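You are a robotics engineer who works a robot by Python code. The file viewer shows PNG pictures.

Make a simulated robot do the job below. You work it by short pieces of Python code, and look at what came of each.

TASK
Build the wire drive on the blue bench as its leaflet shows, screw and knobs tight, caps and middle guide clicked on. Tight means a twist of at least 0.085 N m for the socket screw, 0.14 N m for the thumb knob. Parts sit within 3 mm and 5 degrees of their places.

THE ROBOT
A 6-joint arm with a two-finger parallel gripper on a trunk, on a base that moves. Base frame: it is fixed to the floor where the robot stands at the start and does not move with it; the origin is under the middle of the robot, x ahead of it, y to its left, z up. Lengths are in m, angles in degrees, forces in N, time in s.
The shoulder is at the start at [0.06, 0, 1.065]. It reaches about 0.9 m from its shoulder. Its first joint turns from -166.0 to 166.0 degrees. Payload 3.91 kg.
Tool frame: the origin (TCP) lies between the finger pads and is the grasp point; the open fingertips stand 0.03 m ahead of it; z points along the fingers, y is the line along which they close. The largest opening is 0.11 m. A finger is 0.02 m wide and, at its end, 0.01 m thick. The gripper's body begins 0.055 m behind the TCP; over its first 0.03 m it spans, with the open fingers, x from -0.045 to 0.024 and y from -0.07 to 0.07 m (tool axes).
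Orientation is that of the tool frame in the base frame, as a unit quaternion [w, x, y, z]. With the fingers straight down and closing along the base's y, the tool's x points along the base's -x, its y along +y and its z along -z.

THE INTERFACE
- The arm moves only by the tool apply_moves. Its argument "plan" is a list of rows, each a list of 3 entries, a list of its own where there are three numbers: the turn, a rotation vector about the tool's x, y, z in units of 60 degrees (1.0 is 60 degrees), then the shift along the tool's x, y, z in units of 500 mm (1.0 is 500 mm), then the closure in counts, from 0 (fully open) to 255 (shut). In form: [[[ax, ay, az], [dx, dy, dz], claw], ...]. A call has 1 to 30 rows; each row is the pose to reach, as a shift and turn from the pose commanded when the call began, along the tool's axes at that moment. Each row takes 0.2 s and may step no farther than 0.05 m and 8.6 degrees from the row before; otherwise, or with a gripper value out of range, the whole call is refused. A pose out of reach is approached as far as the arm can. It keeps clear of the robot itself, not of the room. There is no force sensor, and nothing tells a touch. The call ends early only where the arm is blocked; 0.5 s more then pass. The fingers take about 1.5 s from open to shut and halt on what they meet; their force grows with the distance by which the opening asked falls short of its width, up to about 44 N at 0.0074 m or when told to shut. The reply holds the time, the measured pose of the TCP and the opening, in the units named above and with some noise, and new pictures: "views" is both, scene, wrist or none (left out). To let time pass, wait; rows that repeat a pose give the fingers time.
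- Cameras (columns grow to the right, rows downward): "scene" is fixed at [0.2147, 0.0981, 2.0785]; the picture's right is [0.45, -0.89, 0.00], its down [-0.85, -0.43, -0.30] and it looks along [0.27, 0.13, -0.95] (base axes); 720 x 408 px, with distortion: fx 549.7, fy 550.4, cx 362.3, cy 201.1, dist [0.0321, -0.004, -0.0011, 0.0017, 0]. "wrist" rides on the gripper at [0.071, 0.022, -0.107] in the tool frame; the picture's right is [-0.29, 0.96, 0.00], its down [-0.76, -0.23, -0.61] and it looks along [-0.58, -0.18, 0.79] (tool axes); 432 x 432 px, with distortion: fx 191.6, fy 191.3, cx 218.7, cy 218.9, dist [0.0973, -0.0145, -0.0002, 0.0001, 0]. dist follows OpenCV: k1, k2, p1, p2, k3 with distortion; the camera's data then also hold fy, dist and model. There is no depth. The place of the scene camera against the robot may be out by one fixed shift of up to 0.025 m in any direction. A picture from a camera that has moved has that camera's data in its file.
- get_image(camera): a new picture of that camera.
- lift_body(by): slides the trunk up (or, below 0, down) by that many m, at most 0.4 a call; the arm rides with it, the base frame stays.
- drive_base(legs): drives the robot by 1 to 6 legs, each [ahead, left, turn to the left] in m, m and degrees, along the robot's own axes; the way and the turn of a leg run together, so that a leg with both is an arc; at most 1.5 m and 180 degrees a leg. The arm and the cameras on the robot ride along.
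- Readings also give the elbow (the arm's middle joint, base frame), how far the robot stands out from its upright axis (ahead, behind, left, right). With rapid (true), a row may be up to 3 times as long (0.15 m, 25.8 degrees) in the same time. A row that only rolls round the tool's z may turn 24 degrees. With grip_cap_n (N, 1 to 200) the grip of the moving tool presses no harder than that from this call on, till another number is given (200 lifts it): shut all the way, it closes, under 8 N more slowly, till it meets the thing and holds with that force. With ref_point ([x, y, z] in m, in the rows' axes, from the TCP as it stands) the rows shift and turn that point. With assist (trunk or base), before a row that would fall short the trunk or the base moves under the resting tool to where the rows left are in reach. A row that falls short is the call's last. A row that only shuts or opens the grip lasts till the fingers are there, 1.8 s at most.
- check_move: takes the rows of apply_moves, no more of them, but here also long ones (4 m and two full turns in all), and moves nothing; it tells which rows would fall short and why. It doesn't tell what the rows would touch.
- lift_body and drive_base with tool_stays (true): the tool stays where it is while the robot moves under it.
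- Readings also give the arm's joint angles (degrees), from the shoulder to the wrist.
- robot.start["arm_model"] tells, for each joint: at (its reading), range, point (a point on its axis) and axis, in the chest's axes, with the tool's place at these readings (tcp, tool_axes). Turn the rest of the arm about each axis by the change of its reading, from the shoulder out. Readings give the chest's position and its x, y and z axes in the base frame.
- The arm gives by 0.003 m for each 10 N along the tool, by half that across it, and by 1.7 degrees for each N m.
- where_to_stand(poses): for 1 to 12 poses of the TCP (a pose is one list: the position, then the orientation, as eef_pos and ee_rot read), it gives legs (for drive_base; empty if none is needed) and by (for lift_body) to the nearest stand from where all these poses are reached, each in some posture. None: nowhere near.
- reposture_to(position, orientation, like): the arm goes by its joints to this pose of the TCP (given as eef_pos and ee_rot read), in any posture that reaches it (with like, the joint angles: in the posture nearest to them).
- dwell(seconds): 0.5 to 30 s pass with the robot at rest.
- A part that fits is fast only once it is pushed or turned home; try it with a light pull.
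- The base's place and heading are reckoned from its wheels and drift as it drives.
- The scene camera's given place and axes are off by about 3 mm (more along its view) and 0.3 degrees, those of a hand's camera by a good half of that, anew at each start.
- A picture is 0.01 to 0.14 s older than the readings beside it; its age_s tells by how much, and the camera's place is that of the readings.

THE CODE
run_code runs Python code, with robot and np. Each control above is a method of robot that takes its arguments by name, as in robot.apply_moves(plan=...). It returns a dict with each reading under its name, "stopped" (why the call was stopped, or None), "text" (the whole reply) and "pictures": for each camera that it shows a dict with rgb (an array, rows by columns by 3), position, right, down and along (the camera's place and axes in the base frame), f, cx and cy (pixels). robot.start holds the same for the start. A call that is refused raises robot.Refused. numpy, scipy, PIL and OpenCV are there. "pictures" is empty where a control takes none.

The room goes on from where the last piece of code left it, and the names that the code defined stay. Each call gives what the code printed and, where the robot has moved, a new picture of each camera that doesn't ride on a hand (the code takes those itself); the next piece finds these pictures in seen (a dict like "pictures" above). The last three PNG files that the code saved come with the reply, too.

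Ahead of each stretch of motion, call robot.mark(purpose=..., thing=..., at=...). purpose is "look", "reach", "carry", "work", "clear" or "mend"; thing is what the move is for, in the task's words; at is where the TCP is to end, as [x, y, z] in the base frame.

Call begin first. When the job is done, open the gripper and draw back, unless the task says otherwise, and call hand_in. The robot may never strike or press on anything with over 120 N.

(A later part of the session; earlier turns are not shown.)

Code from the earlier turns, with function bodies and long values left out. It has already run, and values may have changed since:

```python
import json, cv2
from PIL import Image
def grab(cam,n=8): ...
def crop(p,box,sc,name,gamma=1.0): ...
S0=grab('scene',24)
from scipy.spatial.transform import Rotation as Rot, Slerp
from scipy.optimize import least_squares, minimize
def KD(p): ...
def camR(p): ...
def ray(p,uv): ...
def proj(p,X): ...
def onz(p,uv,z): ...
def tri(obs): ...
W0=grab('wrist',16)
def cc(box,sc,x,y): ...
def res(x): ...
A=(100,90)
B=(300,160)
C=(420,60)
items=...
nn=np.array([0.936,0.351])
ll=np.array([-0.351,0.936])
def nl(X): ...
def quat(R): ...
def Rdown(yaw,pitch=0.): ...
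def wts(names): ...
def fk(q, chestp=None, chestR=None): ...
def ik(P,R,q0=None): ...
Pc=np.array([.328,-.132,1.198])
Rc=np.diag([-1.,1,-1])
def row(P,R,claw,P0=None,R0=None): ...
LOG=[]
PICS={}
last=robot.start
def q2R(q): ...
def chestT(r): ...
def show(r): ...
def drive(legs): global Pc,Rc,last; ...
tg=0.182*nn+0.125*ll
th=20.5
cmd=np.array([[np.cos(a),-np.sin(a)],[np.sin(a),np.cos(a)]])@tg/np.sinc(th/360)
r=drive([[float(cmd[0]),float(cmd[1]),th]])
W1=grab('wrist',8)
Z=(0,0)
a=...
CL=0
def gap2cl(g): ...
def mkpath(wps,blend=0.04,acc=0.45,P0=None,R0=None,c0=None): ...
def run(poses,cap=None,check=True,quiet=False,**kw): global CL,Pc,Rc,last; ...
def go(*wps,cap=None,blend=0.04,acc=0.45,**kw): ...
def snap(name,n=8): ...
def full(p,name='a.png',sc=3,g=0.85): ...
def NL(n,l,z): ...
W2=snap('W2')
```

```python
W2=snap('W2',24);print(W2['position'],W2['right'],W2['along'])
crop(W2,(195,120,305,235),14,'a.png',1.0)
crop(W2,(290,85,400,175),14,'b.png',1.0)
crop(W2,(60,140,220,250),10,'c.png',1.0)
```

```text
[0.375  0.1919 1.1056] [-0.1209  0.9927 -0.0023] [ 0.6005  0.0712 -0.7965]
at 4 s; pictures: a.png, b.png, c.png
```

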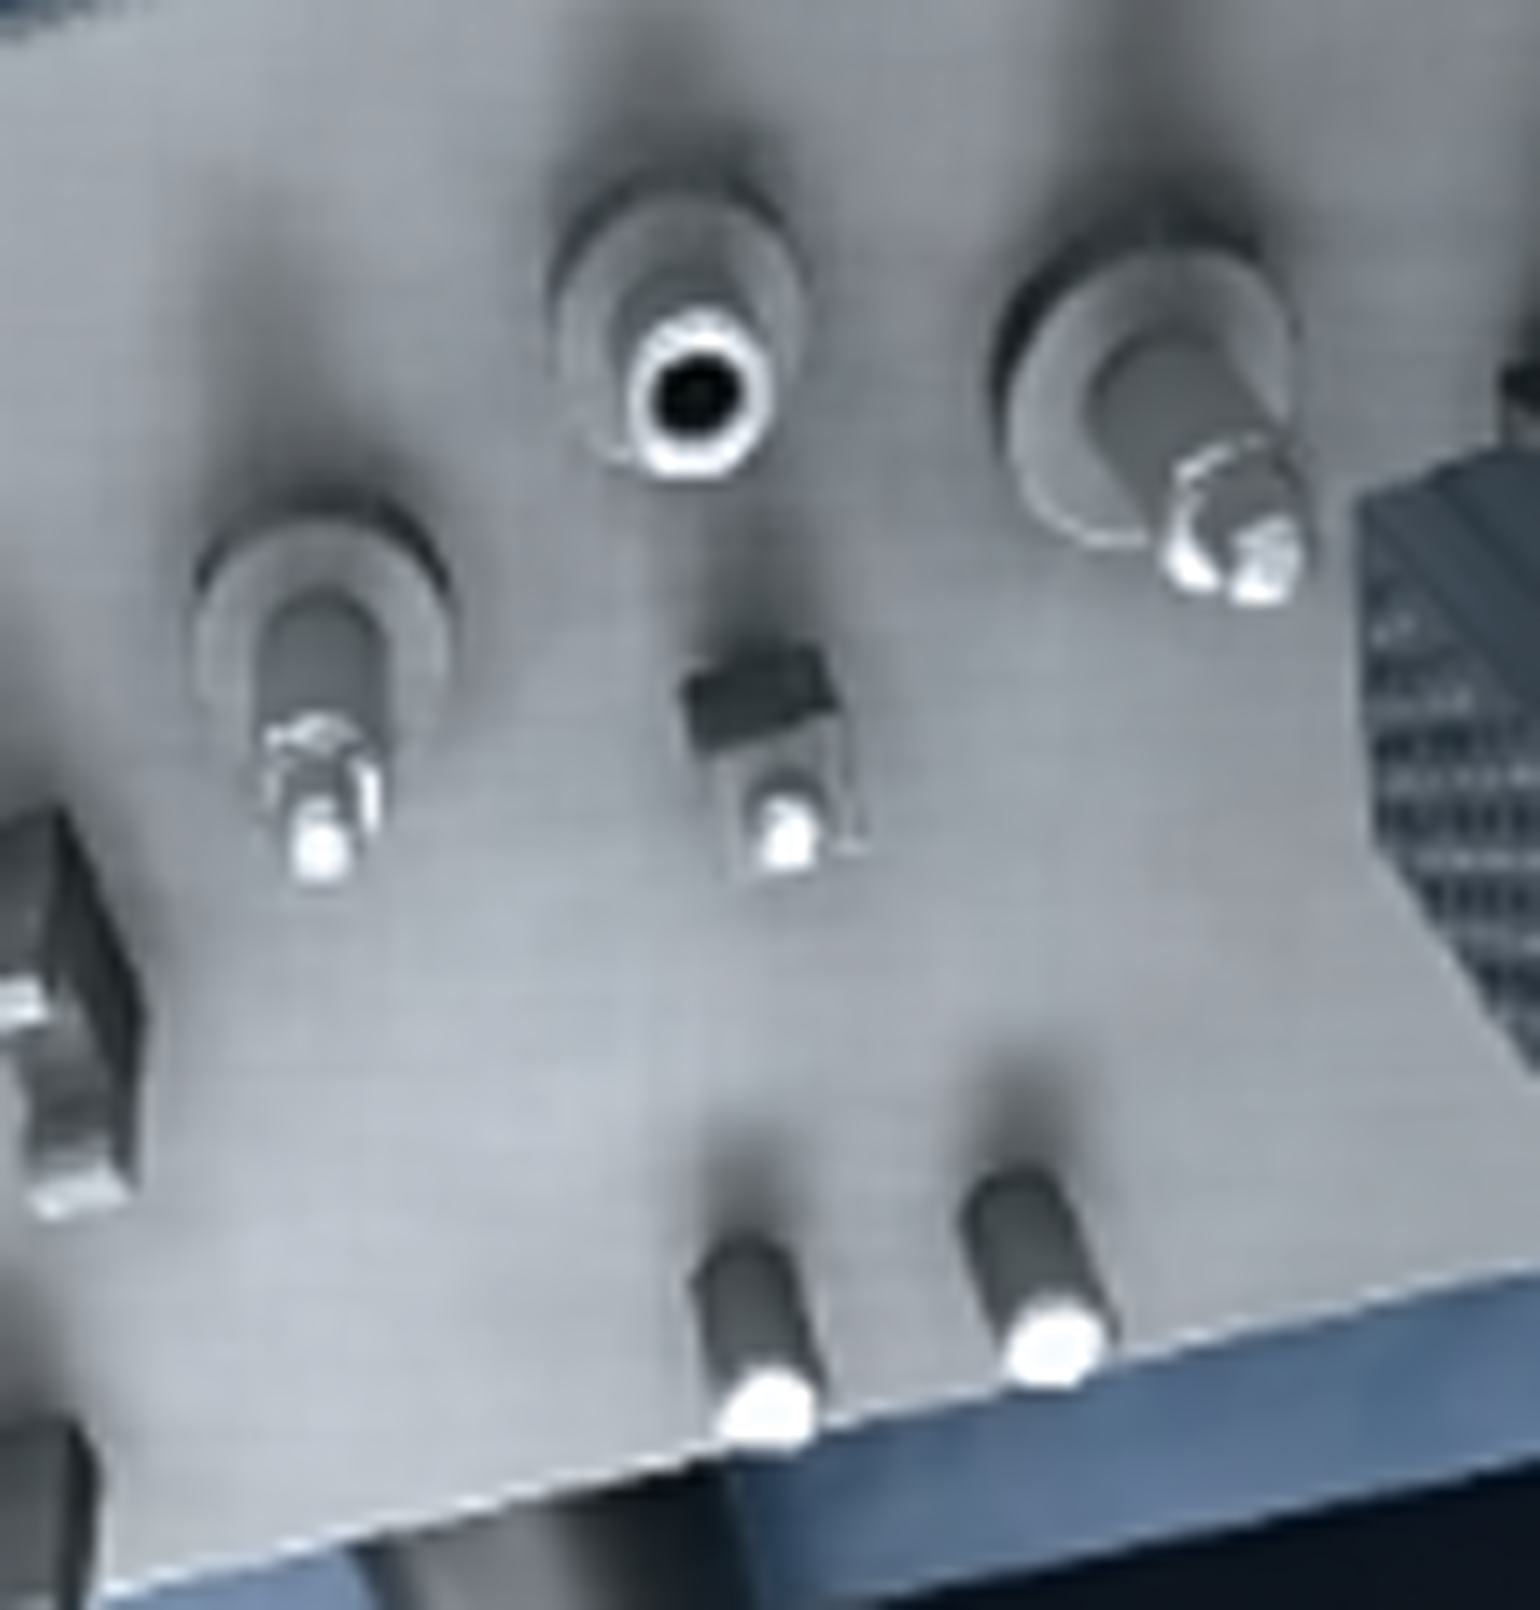

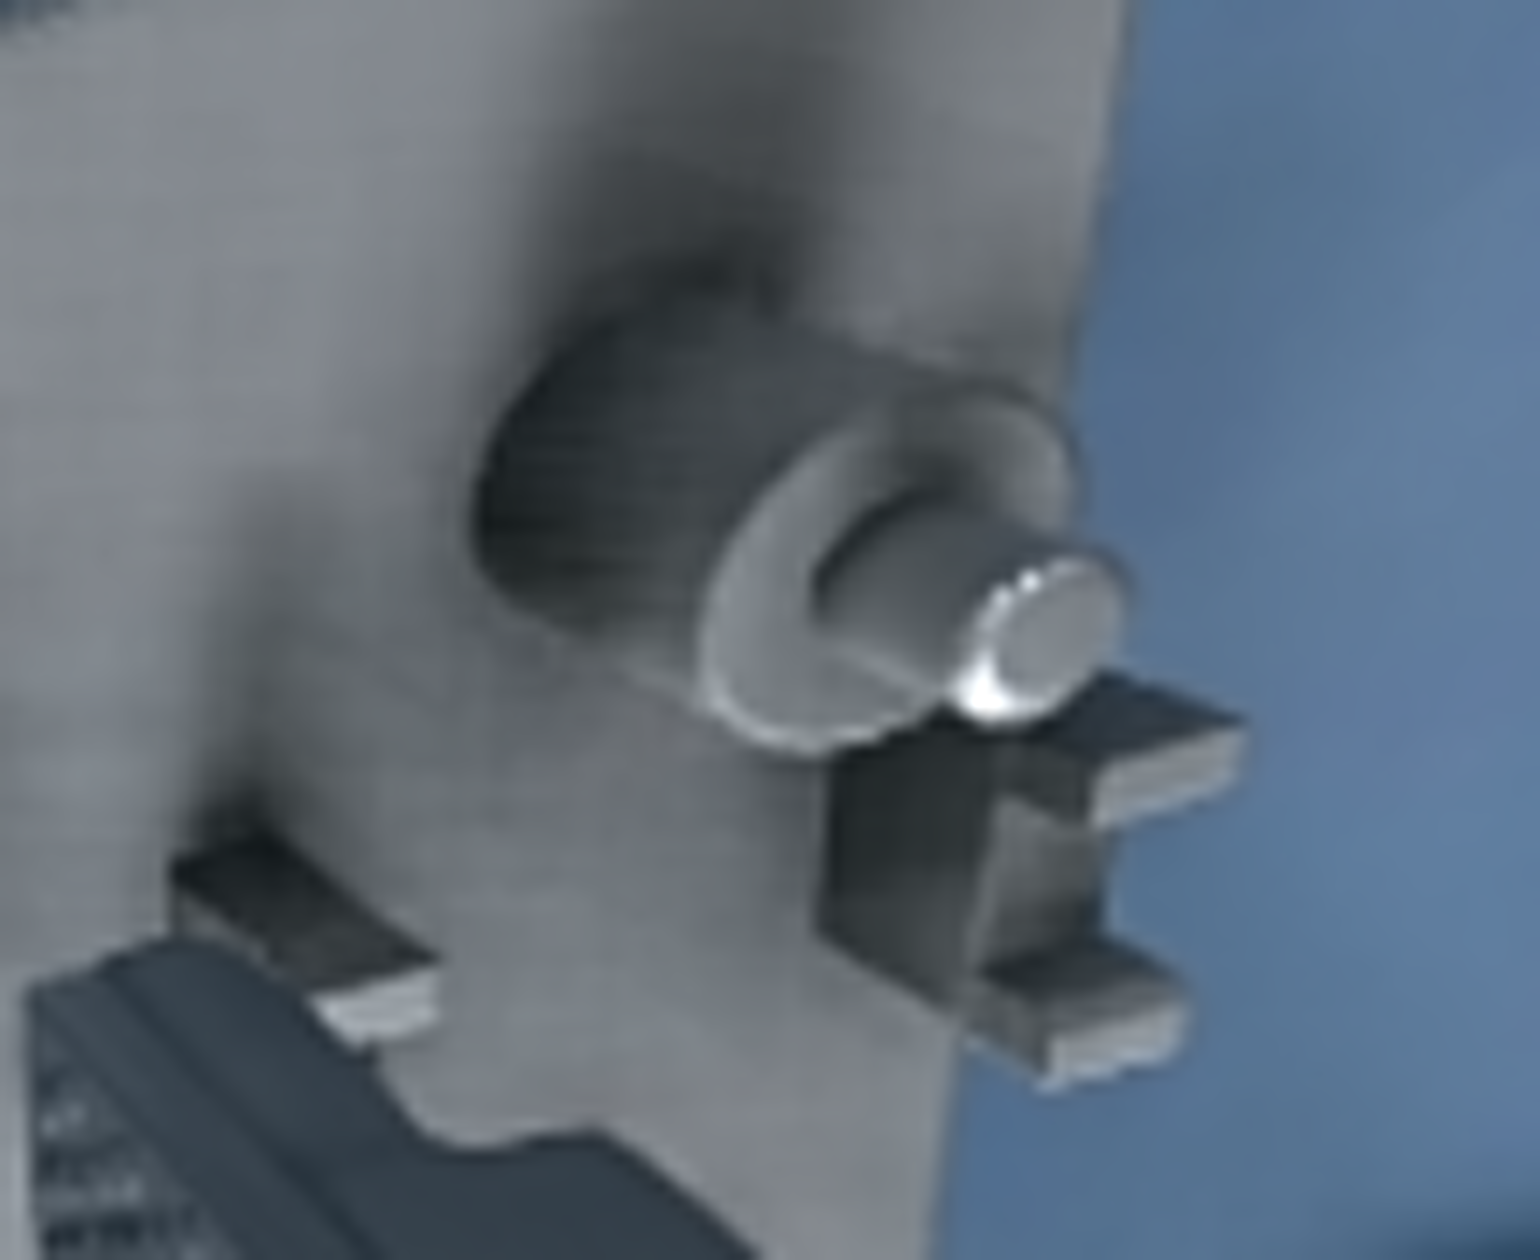

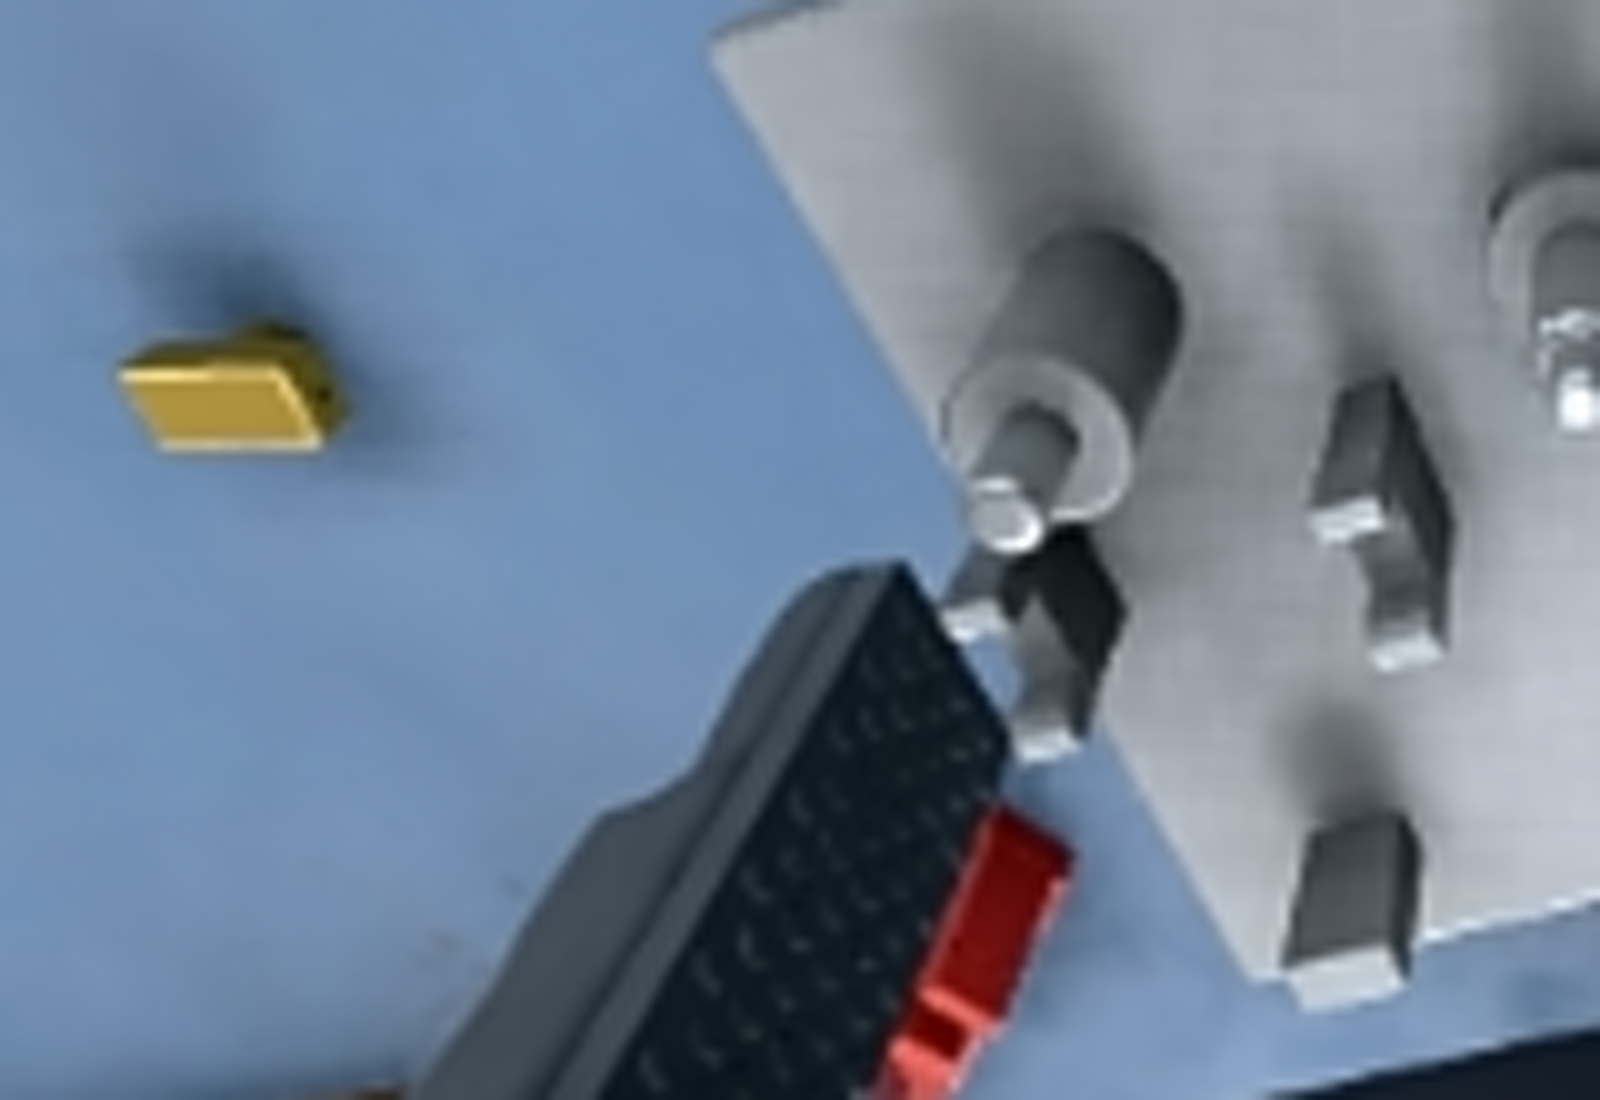

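```python
ZT=0.858
# refine scene shift with wrist-triangulated points
pts=[(cc(B,10,1110,1140),[0.4446,0.1118,0.9037]),(cc(B,10,1125,541),[0.5648,0.1668,0.9049]),(cc(C,6,561,1428),[0.5012,-0.1073,0.8706]),(cc(C,6,862,1424),[0.5529,-0.2031,0.8709]),
 (cc(B,10,110,1093),onz(W1,cc(Z,3,962,72),.904)),(cc(B,10,155,495),onz(W1,cc(Z,3,965,370),.904)),(cc(A,7,1313,753),onz(W1,cc(Z,3,1062,370),.871))]
def res(x):
    S=dict(S0);S['position']=S0['position']+x[:3];return np.concatenate([proj(S,np.array(X))-uv for uv,X in pts])
o=least_squares(res,[0,0,0]);print(o.x,o.fun)
SS=dict(S0);SS['position']=S0['position']+o.x
bl=onz(SS,(216,113),ZT);br=onz(SS,(387,140),ZT);e=(br-bl)/np.linalg.norm(br-bl);print(bl,br,np.linalg.norm(br-bl))
d=ray(SS,(405,19))[0];t=((br-SS['position'])@e)/(d@e);tr=SS['position']+t*d;print('tr',tr,np.linalg.norm(tr-br),nl(tr),nl(br),nl(bl))
print(onz(W1,cc(Z,3,776,638),ZT))
for k in items:
    X=onz(SS,items[k][0],ZT+items[k][1]);print(k,X)
```

```text
[ 0.0026  0.0157 -0.0066] [ 0.4357 -0.4265 -0.3791 -0.1972 -0.2824  0.4408  0.2537 -0.1851  0.1687 -0.1636 -0.0931  0.4268 -0.129   0.1243]
[0.5941 0.7013 0.858 ] [0.7174 0.2995 0.858 ] 0.4203380330587684
tr [0.8895 0.3523 1.0794] 0.2853410257162194 [0.9562 0.0175] [0.7766 0.0285] [0.8022 0.4479]
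[0.7169 0.3008 0.858 ]
pinion [0.5407 0.776  0.866 ]
gA [0.4692 0.7589 0.866 ]
gB [0.3872 0.7036 0.866 ]
gC [0.3264 0.4901 0.866 ]
gD [0.5493 0.4774 0.866 ]
knob1 [0.5404 0.6657 0.878 ]
cap1 [0.4966 0.6083 0.871 ]
steel1 [0.4818 0.4401 0.87  ]
armA_piv [0.3032 0.6833 0.873 ]
armA_pin [0.2891 0.6483 0.888 ]
armA_fork [0.2355 0.6607 0.888 ]
armB_piv [0.6252 0.0615 0.873 ]
armB_pin [0.6325 0.0998 0.888 ]
armB_fork [0.5817 0.1229 0.888 ]
mid [0.5087 0.0338 0.873 ]
knob2 [0.9279 0.2199 0.878 ]
or1 [0.8674 0.202  0.87  ]
steel2 [ 1.0713 -0.1077  0.87  ]
screw [ 0.8097 -0.0639  0.888 ]
green [ 0.7511 -0.0667  0.883 ]
brass [ 0.7148 -0.0797  0.883 ]
t1eye [0.6744 0.0231 0.878 ]
t1knob [0.7633 0.0557 0.878 ]
t2eye [ 0.6915 -0.0241  0.878 ]
t2knob [0.7809 0.0095 0.878 ]
cap2 [ 0.5023 -0.1074  0.871 ]
or2 [ 0.5525 -0.203   0.87  ]
keyshort [ 0.761  -0.1992  0.861 ]
keybend [ 0.7648 -0.232   0.861 ]
keylong [ 0.6743 -0.2448  0.861 ]
at 4 s; pictures: none, as the robot has not moved
```

```python
CAMT=np.array([0.071,0.022,-0.107])
up=(tr-br)/np.linalg.norm(tr-br);nrm=np.cross(e,up);print(nrm)
tgt=bl+e*.265+up*.05
yawL=np.degrees(np.arctan2(-nrm[1],-nrm[0]));R=Rdown(yawL,47)
cam=tgt-R[:,2]*0.178;P=cam-R@CAMT
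print(P,nl(P),cam,[(P+R@np.array(v)-bl)@nrm for v in [(-.01,.065,.03),(-.01,-.065,.03),(.01,0,.03),(-.045,0,-.055)]])
robot.mark(purpose='look',thing='leaflet',at=[float(v) for v in P])
go(dict(P=NL(.62,.10,1.03),R=Rdown(21,20)),dict(P=P,R=R),blend=.06)
W3=snap('W3',24);full(W3,sc=3)
def rect(p,o,ex,ey,w,h,res):
    xs=np.arange(0,w,res);ys=np.arange(0,h,res);X=o+xs[None,:,None]*ex+ys[:,None,None]*ey
    uv=proj(p,X).astype(np.float32);return cv2.remap(p['rgb'].astype(np.float32),uv[...,0],uv[...,1],cv2.INTER_CUBIC)
def sv(a,name,g=1.0): Image.fromarray((255*(np.clip(a,0,255)/255)**g).astype(np.uint8)).save(name)
sv(rect(W3,bl+up*.2,e,-up,.42,.2,.0002),'b.png')
```

```text
[-0.7419 -0.2277  0.6307]
[0.7051 0.4352 0.9972] [0.8127 0.1598] [0.5775 0.419  1.0182] [np.float64(0.035393377619661374), np.float64(0.035393377619661326), np.float64(0.03675426562720754), np.float64(0.11781481858862554)]
t 6.9 stopped None pos [0.7055, 0.4345, 0.9962] gap 0.1102 q [-6.0, 35.7, 0.0, 94.9, -68.6, 7.4, 74.9] base [0.1277, 0.1816, 20.4] chest [0.1269, 0.1806, 1.0644]
  meas-cmd mm [ 0.4 -0.7 -1. ] deg [-0.02  0.04 -0.01]
at 7 s; pictures: scene, a.png
```

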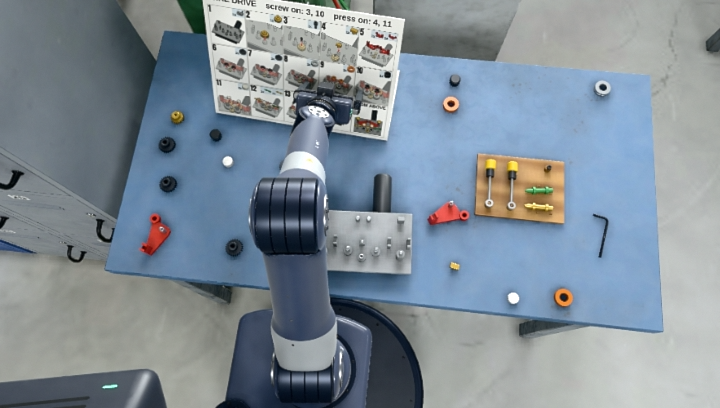

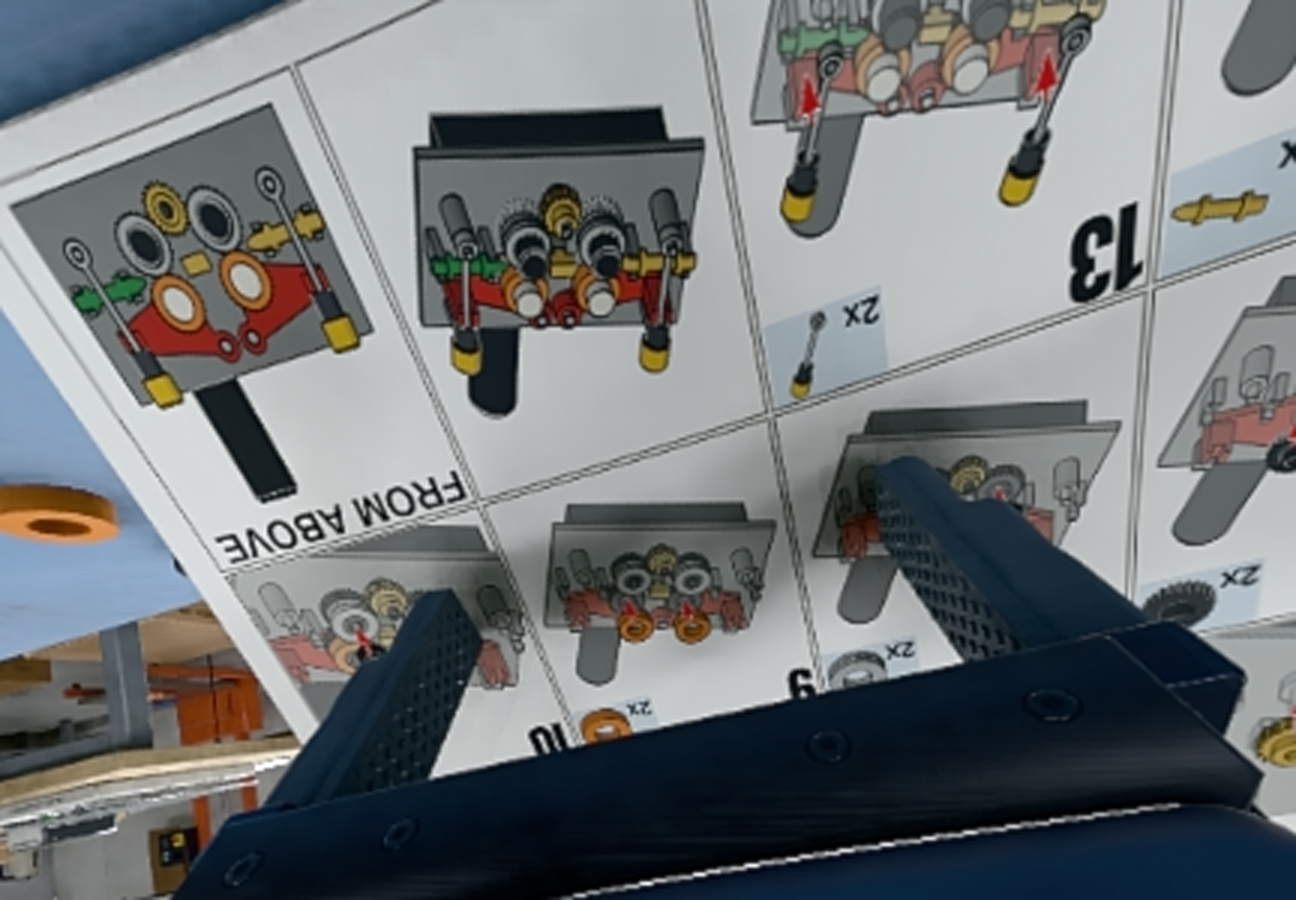

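```python
sv(rect(W3,bl+up*.1+e*.32,e,-up,.1,.1,.00007),'a.png',0.7)
sv(rect(W3,bl+up*.1+e*.235,e,-up,.1,.1,.00007),'b.png',0.7)
sv(rect(W3,bl+up*.24+e*.08,e,-up,.34,.24,.0002),'c.png',0.7)
```

```text
at 7 s; pictures: a.png, b.png, c.png
```

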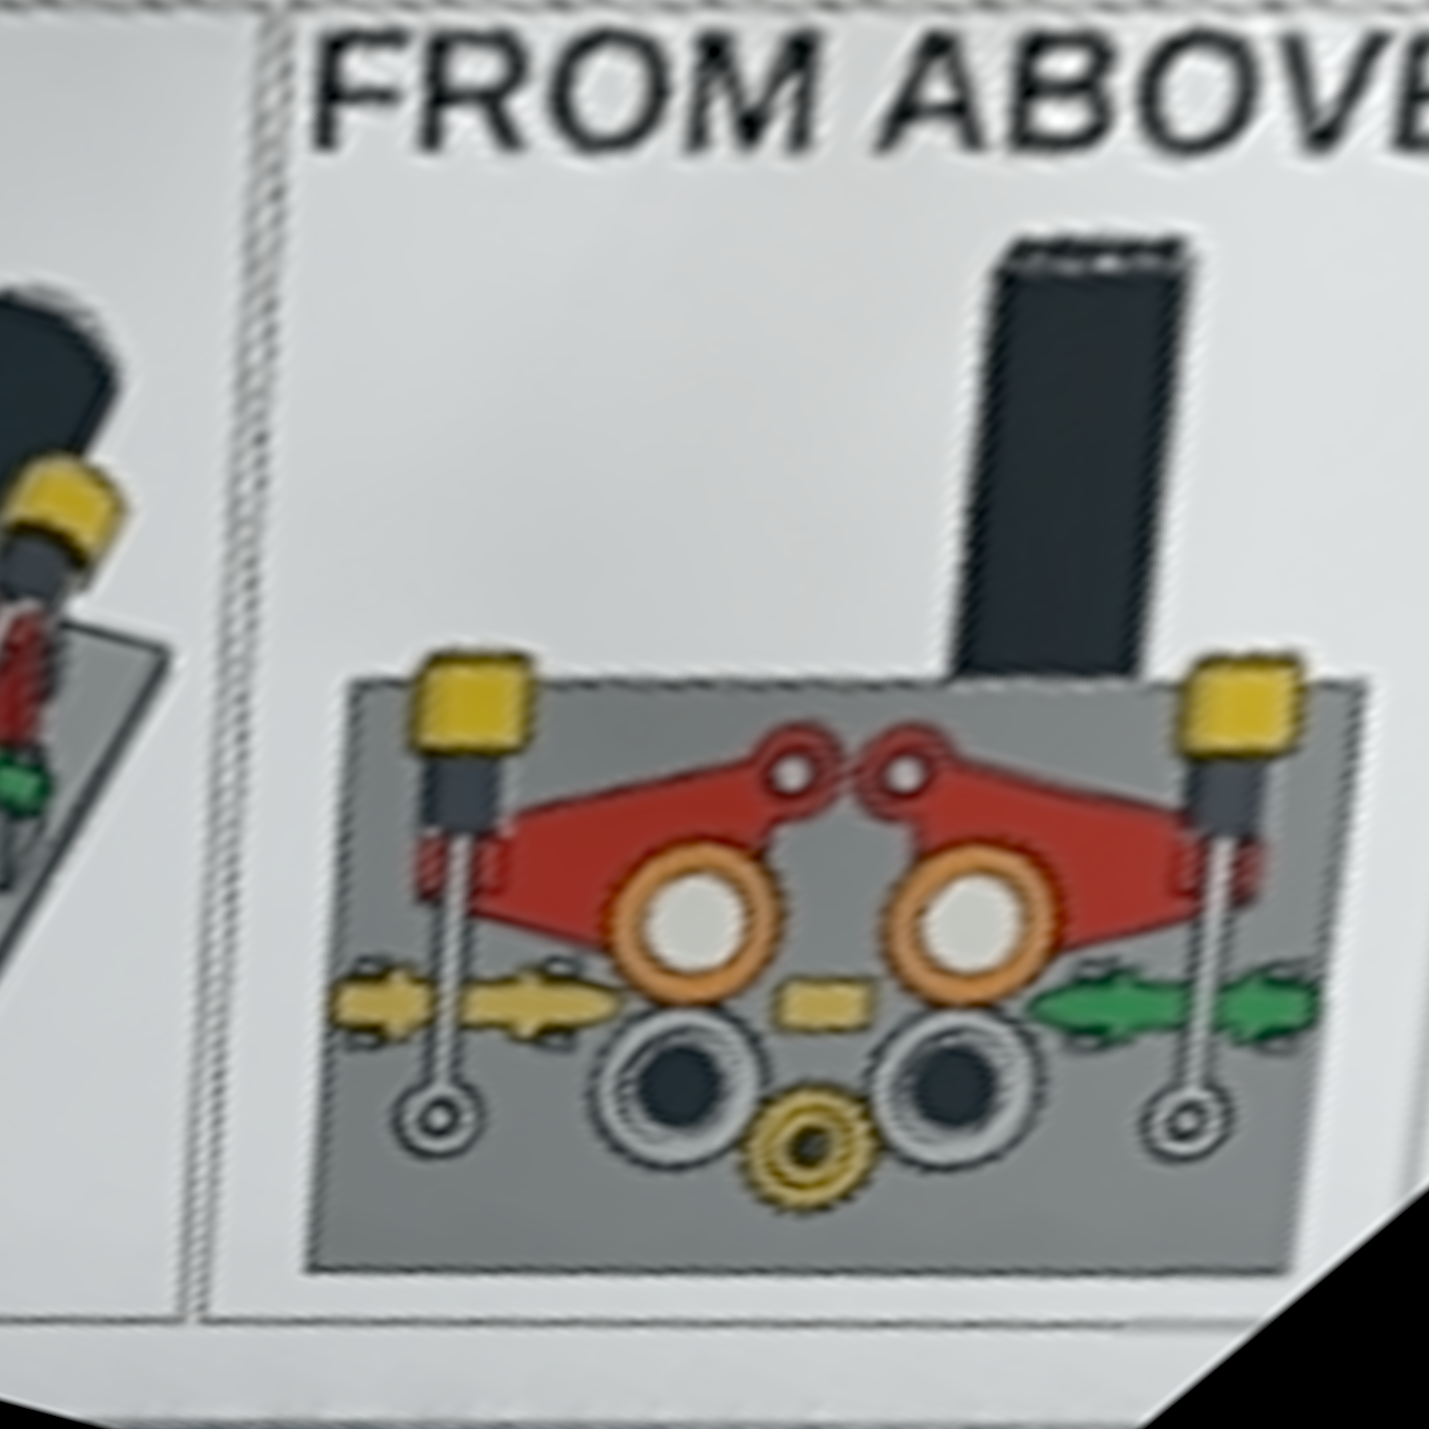

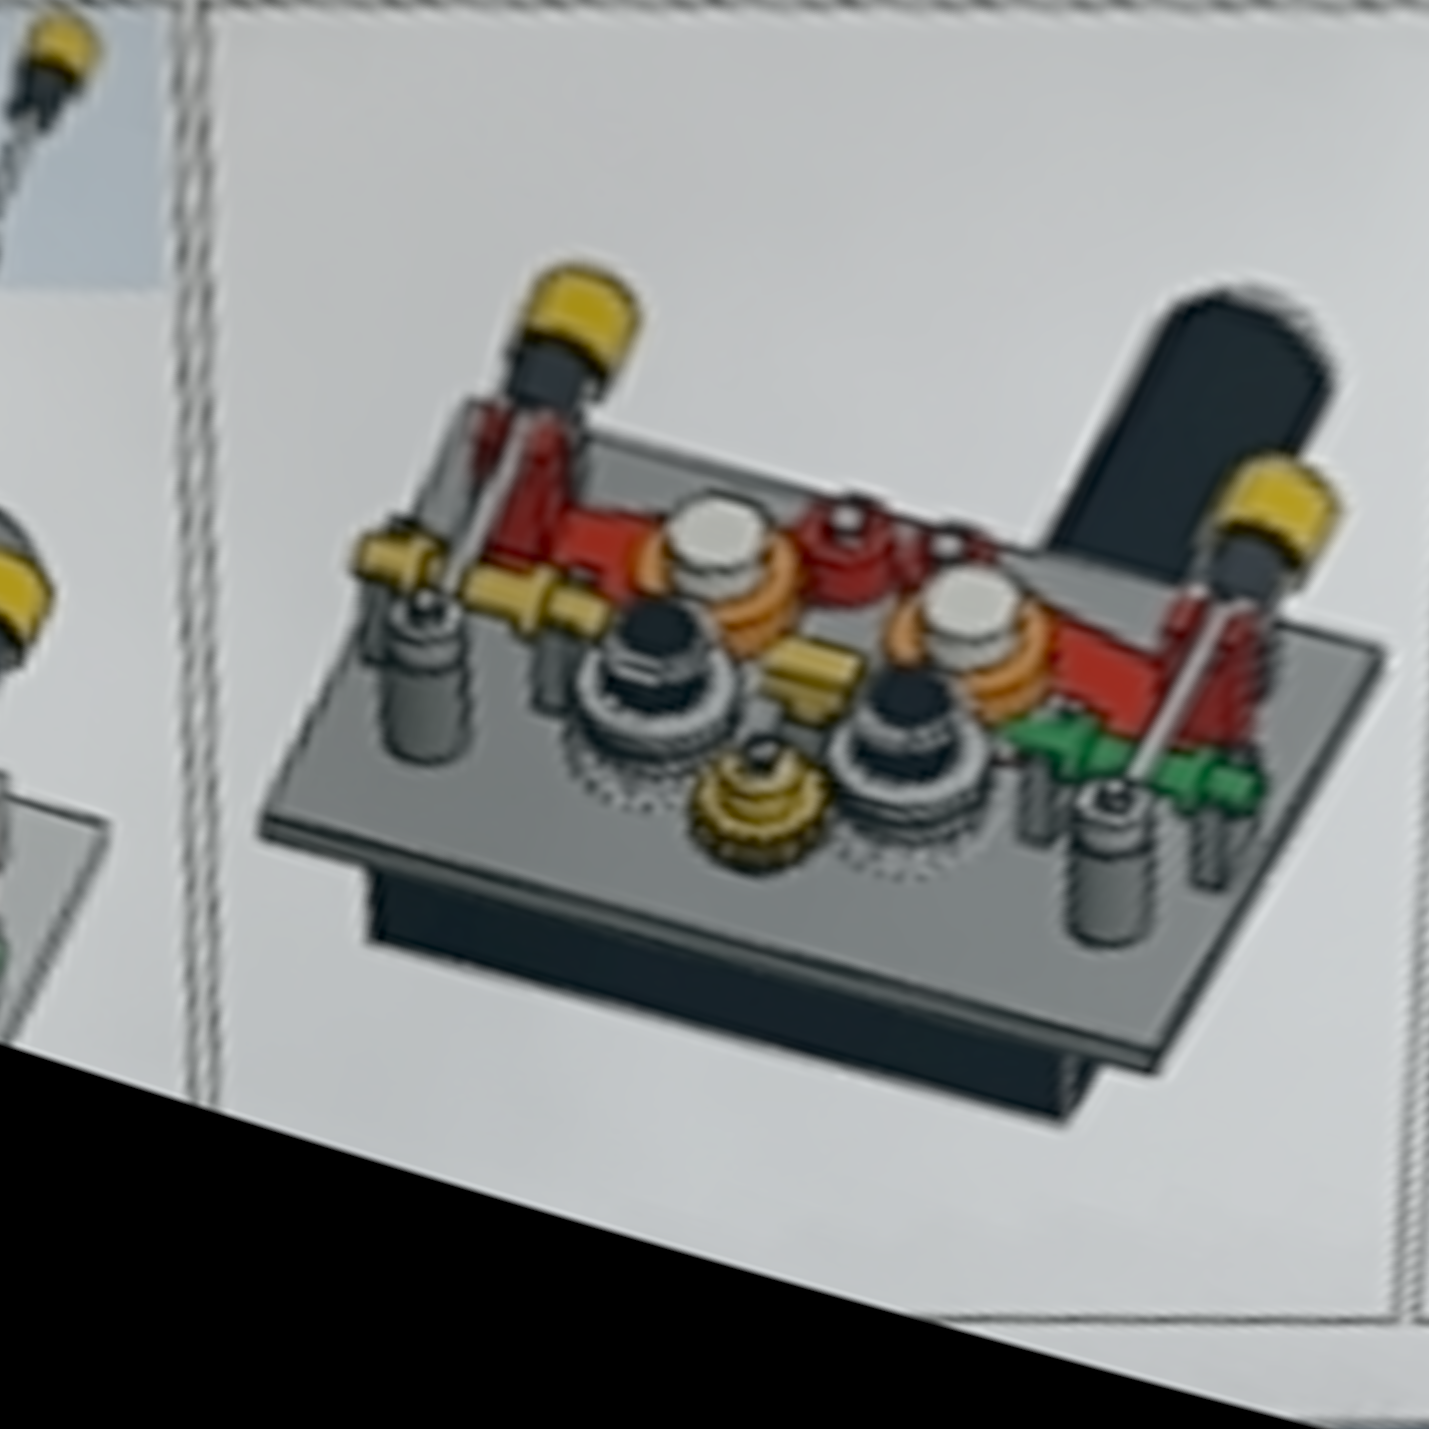

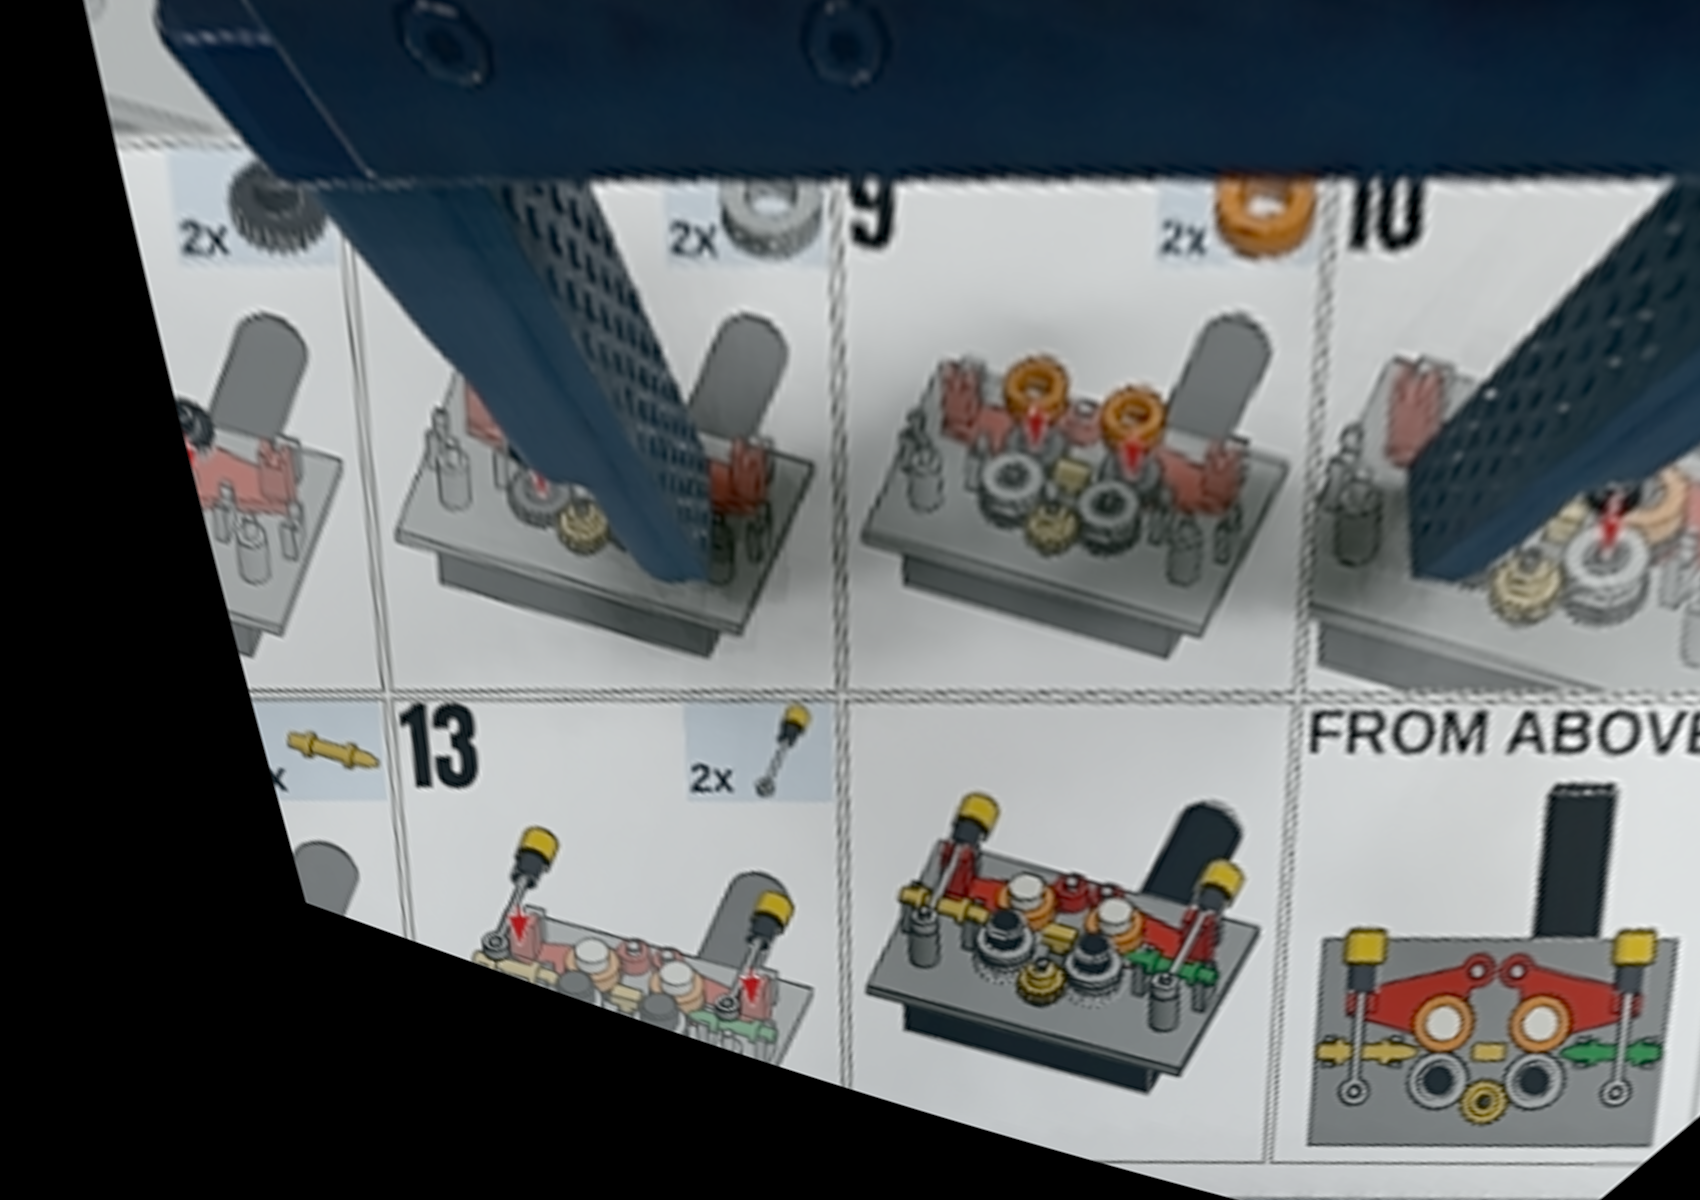

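```python
def toChest(P,R):
    T=chestT(last);return T[:3,:3].T@(P-T[:3,3]),T[:3,:3].T@R
def joints(path):
    q=np.array(last['joint angles']);out=[]
    for P,R,c in path:
        q,e_=ik(*toChest(P,R),q);out.append(np.r_[q,e_])
    return np.array(out)
pin=np.array([.5407,.776,.866])
path=mkpath([dict(P=NL(.755,.27,1.0),R=Rdown(22,20)),dict(P=[pin[0],pin[1],.945],R=Rdown(24),cl=gap2cl(.05))],blend=.08)
print(joints(path).round(0))
robot.mark(purpose='reach',thing='brass pinion',at=[.5407,.776,.90])
run(path)
W4=snap('W4',16);full(W4,sc=4)
```

```text
[[ -7.  35.   0.  95. -54.   9.  60.   0.]
 [ -9.  34.   0.  93. -31.  15.  39.   0.]
 [-13.  34.   0.  90. -18.  25.  28.   0.]
 [-16.  35.   0.  86. -12.  35.  23.   0.]
 [-19.  37.   0.  81.  -8.  44.  23.   0.]
 [-24.  41.   0.  75.  -8.  50.  26.   0.]
 [-27.  46.   0.  68.  -6.  56.  28.   0.]
 [-30.  51.   0.  59.  -5.  62.  30.   0.]
 [-33.  58.   0.  48.  -3.  69.  31.   0.]
 [-36.  65.   0.  35.  -2.  78.  33.   0.]
 [-37.  72.   0.  23.  -0.  85.  34.   0.]
 [-38.  74.   0.  18.  -0.  88.  34.   0.]]
t 10.1 stopped None pos [0.5392, 0.7762, 0.9452] gap 0.0496 q [-37.5, 74.1, 0.0, 17.9, 0.1, 88.2, 34.2] base [0.1277, 0.1816, 20.4] chest [0.126, 0.1826, 1.0645]
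  meas-cmd mm [-1.5  0.2  0.2] deg [-0.18  0.31 -0.21]
at 10 s; pictures: scene, a.png
```

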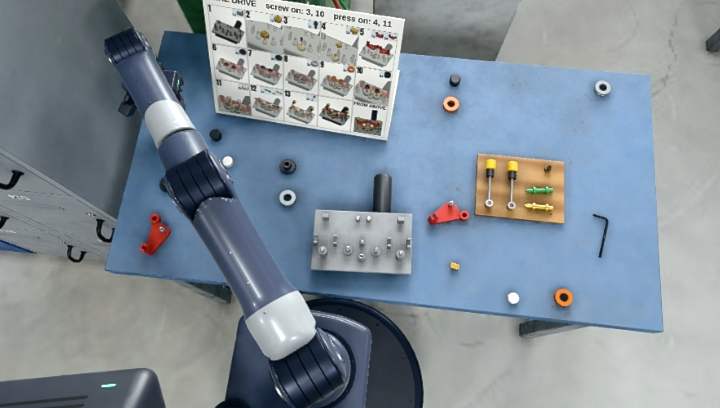

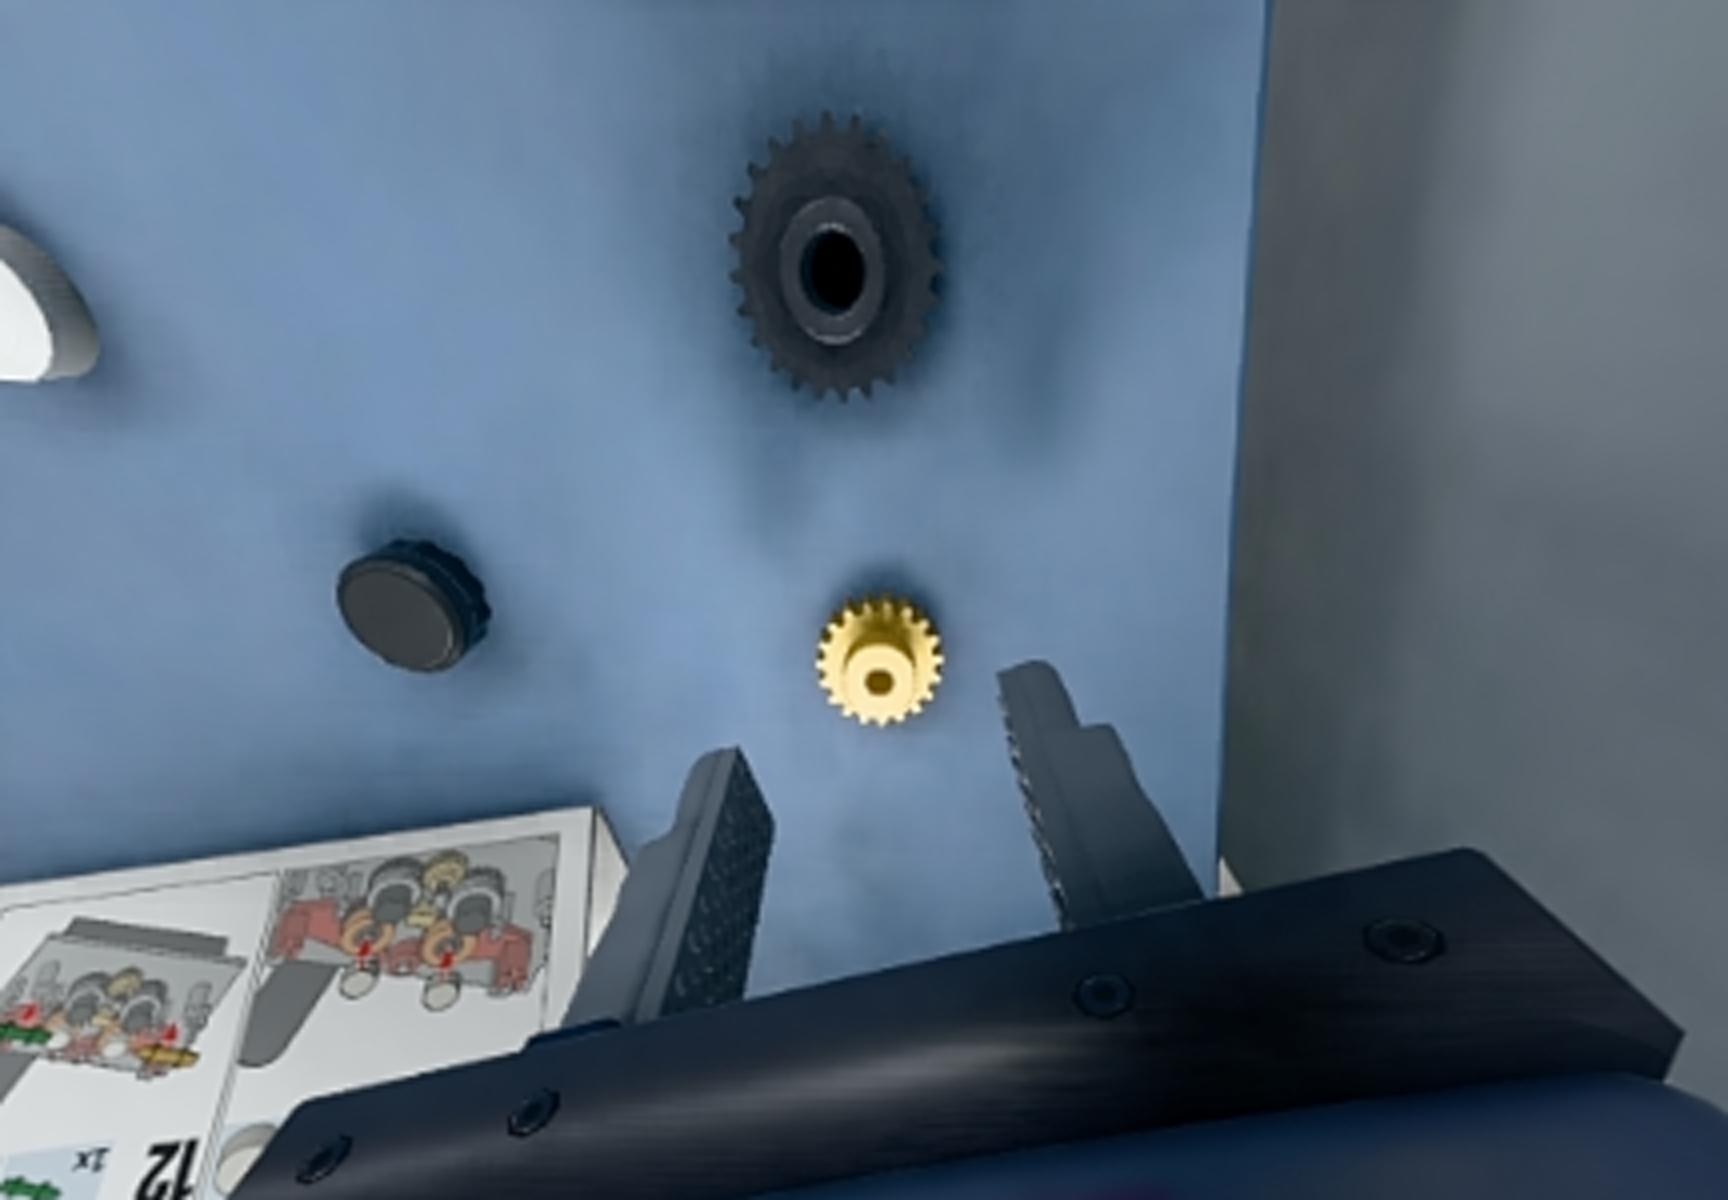

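```python
def toolpose_rd(p): return np.array(p['rd']['eef_pos']),q2R(p['rd']['ee_rot'])
W0['rd']={k:v for k,v in robot.start.items() if k not in('pictures','text')}
import ast
def parse(text):
    d={}
    for ln in text.split('\n'):
        if ': ' in ln:
            k,v=ln.split(': ',1)
            try: d[k]=ast.literal_eval(v)
            except: pass
    return d
W1['rd']=parse(LOG[0][2])
for k in ['W0','W1','W2','W3','W4']:
    p=PICS[k];P,R=toolpose_rd(p);T=chestT(p['rd']);pf,rf,_=fk(p['rd']['joint angles']);Pf=T[:3,:3]@pf+T[:3,3];Rf=T[:3,:3]@rf
    print(k,(R.T@(p['position']-P)*1000).round(1),Rot.from_matrix(R.T@camR(p)).as_rotvec(degrees=True).round(2),'fk',(Rf.T@(p['position']-Pf)*1000).round(1),Rot.from_matrix(Rf.T@camR(p)).as_rotvec(degrees=True).round(2))
def ov(p,box,sc,lines,name='a.png',g=0.8,pts=None):
    x0,y0,x1,y1=box;a=cv2.resize(p['rgb'][y0:y1,x0:x1].astype(np.float32),None,fx=sc,fy=sc,interpolation=cv2.INTER_CUBIC)
    a=np.ascontiguousarray((255*(np.clip(a,0,255)/255)**g).astype(np.uint8))
    for L in lines:
        col=(255,0,0)
        if isinstance(L,tuple): L,col=L
        L=np.asarray(L);uv=proj(p,L) if L.shape[-1]==3 else L
        u=((uv-[x0,y0]+.5)*sc-.5)
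        if len(u)==1: cv2.drawMarker(a,tuple(np.round(u[0]).astype(int).tolist()),col,cv2.MARKER_CROSS,12,1)
        else: cv2.polylines(a,[np.round(u*16).astype(np.int32)],False,col,1,cv2.LINE_AA,4)
    if pts is not None:
        for u in pts: cv2.circle(a,tuple(np.round((u-[x0,y0]+.5)*sc-.5).astype(int).tolist()),2,(0,255,0),-1)
    if name: Image.fromarray(a).save(name)
    return a
def seg(a,b,n=12): return np.linspace(np.array(a,float),np.array(b,float),n)
def fingers(P,R,g):
    out=[]
    for s_ in (1,-1):
        y=s_*g/2
        for a,b in [((.01,y,-.04),(.01,y,.03)),((.01,y,.03),(-.01,y,.03)),((-.01,y,.03),(-.01,y,-.04)),((.01,y,.03),(.01,y+s_*.01,.03)),((.01,y+s_*.01,.03),(.01,y+s_*.01,0))]:
            out.append(P+seg(a,b)@R.T)
    return out
ov(W4,(130,135,320,265),8,fingers(*toolpose_rd(W4),.0496),'a.png')
ov(W1,(90,135,380,275),6,fingers(*toolpose_rd(W1),.1102),'b.png')
```

```text
W0 [  70.6   21.1 -107.5] [-25.8  -34.75 102.67] fk [  70.9   22.2 -107.2] [-25.78 -34.61 102.59]
W1 [  70.8   21.1 -107.2] [-25.83 -34.71 102.48] fk [  70.8   22.1 -108. ] [-25.73 -34.79 102.45]
W2 [  70.    21.2 -108. ] [-25.59 -34.71 102.52] fk [  70.5   21.5 -107.6] [-25.73 -34.61 102.51]
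W3 [  73.    22.2 -107. ] [-25.76 -34.69 102.51] fk [  73.    22.3 -107.2] [-25.67 -34.66 102.53]
W4 [  70.2   21.8 -107.9] [-25.77 -34.81 102.5 ] fk [  70.8   21.7 -107.7] [-25.73 -34.7  102.54]
at 10 s; pictures: a.png, b.png
```

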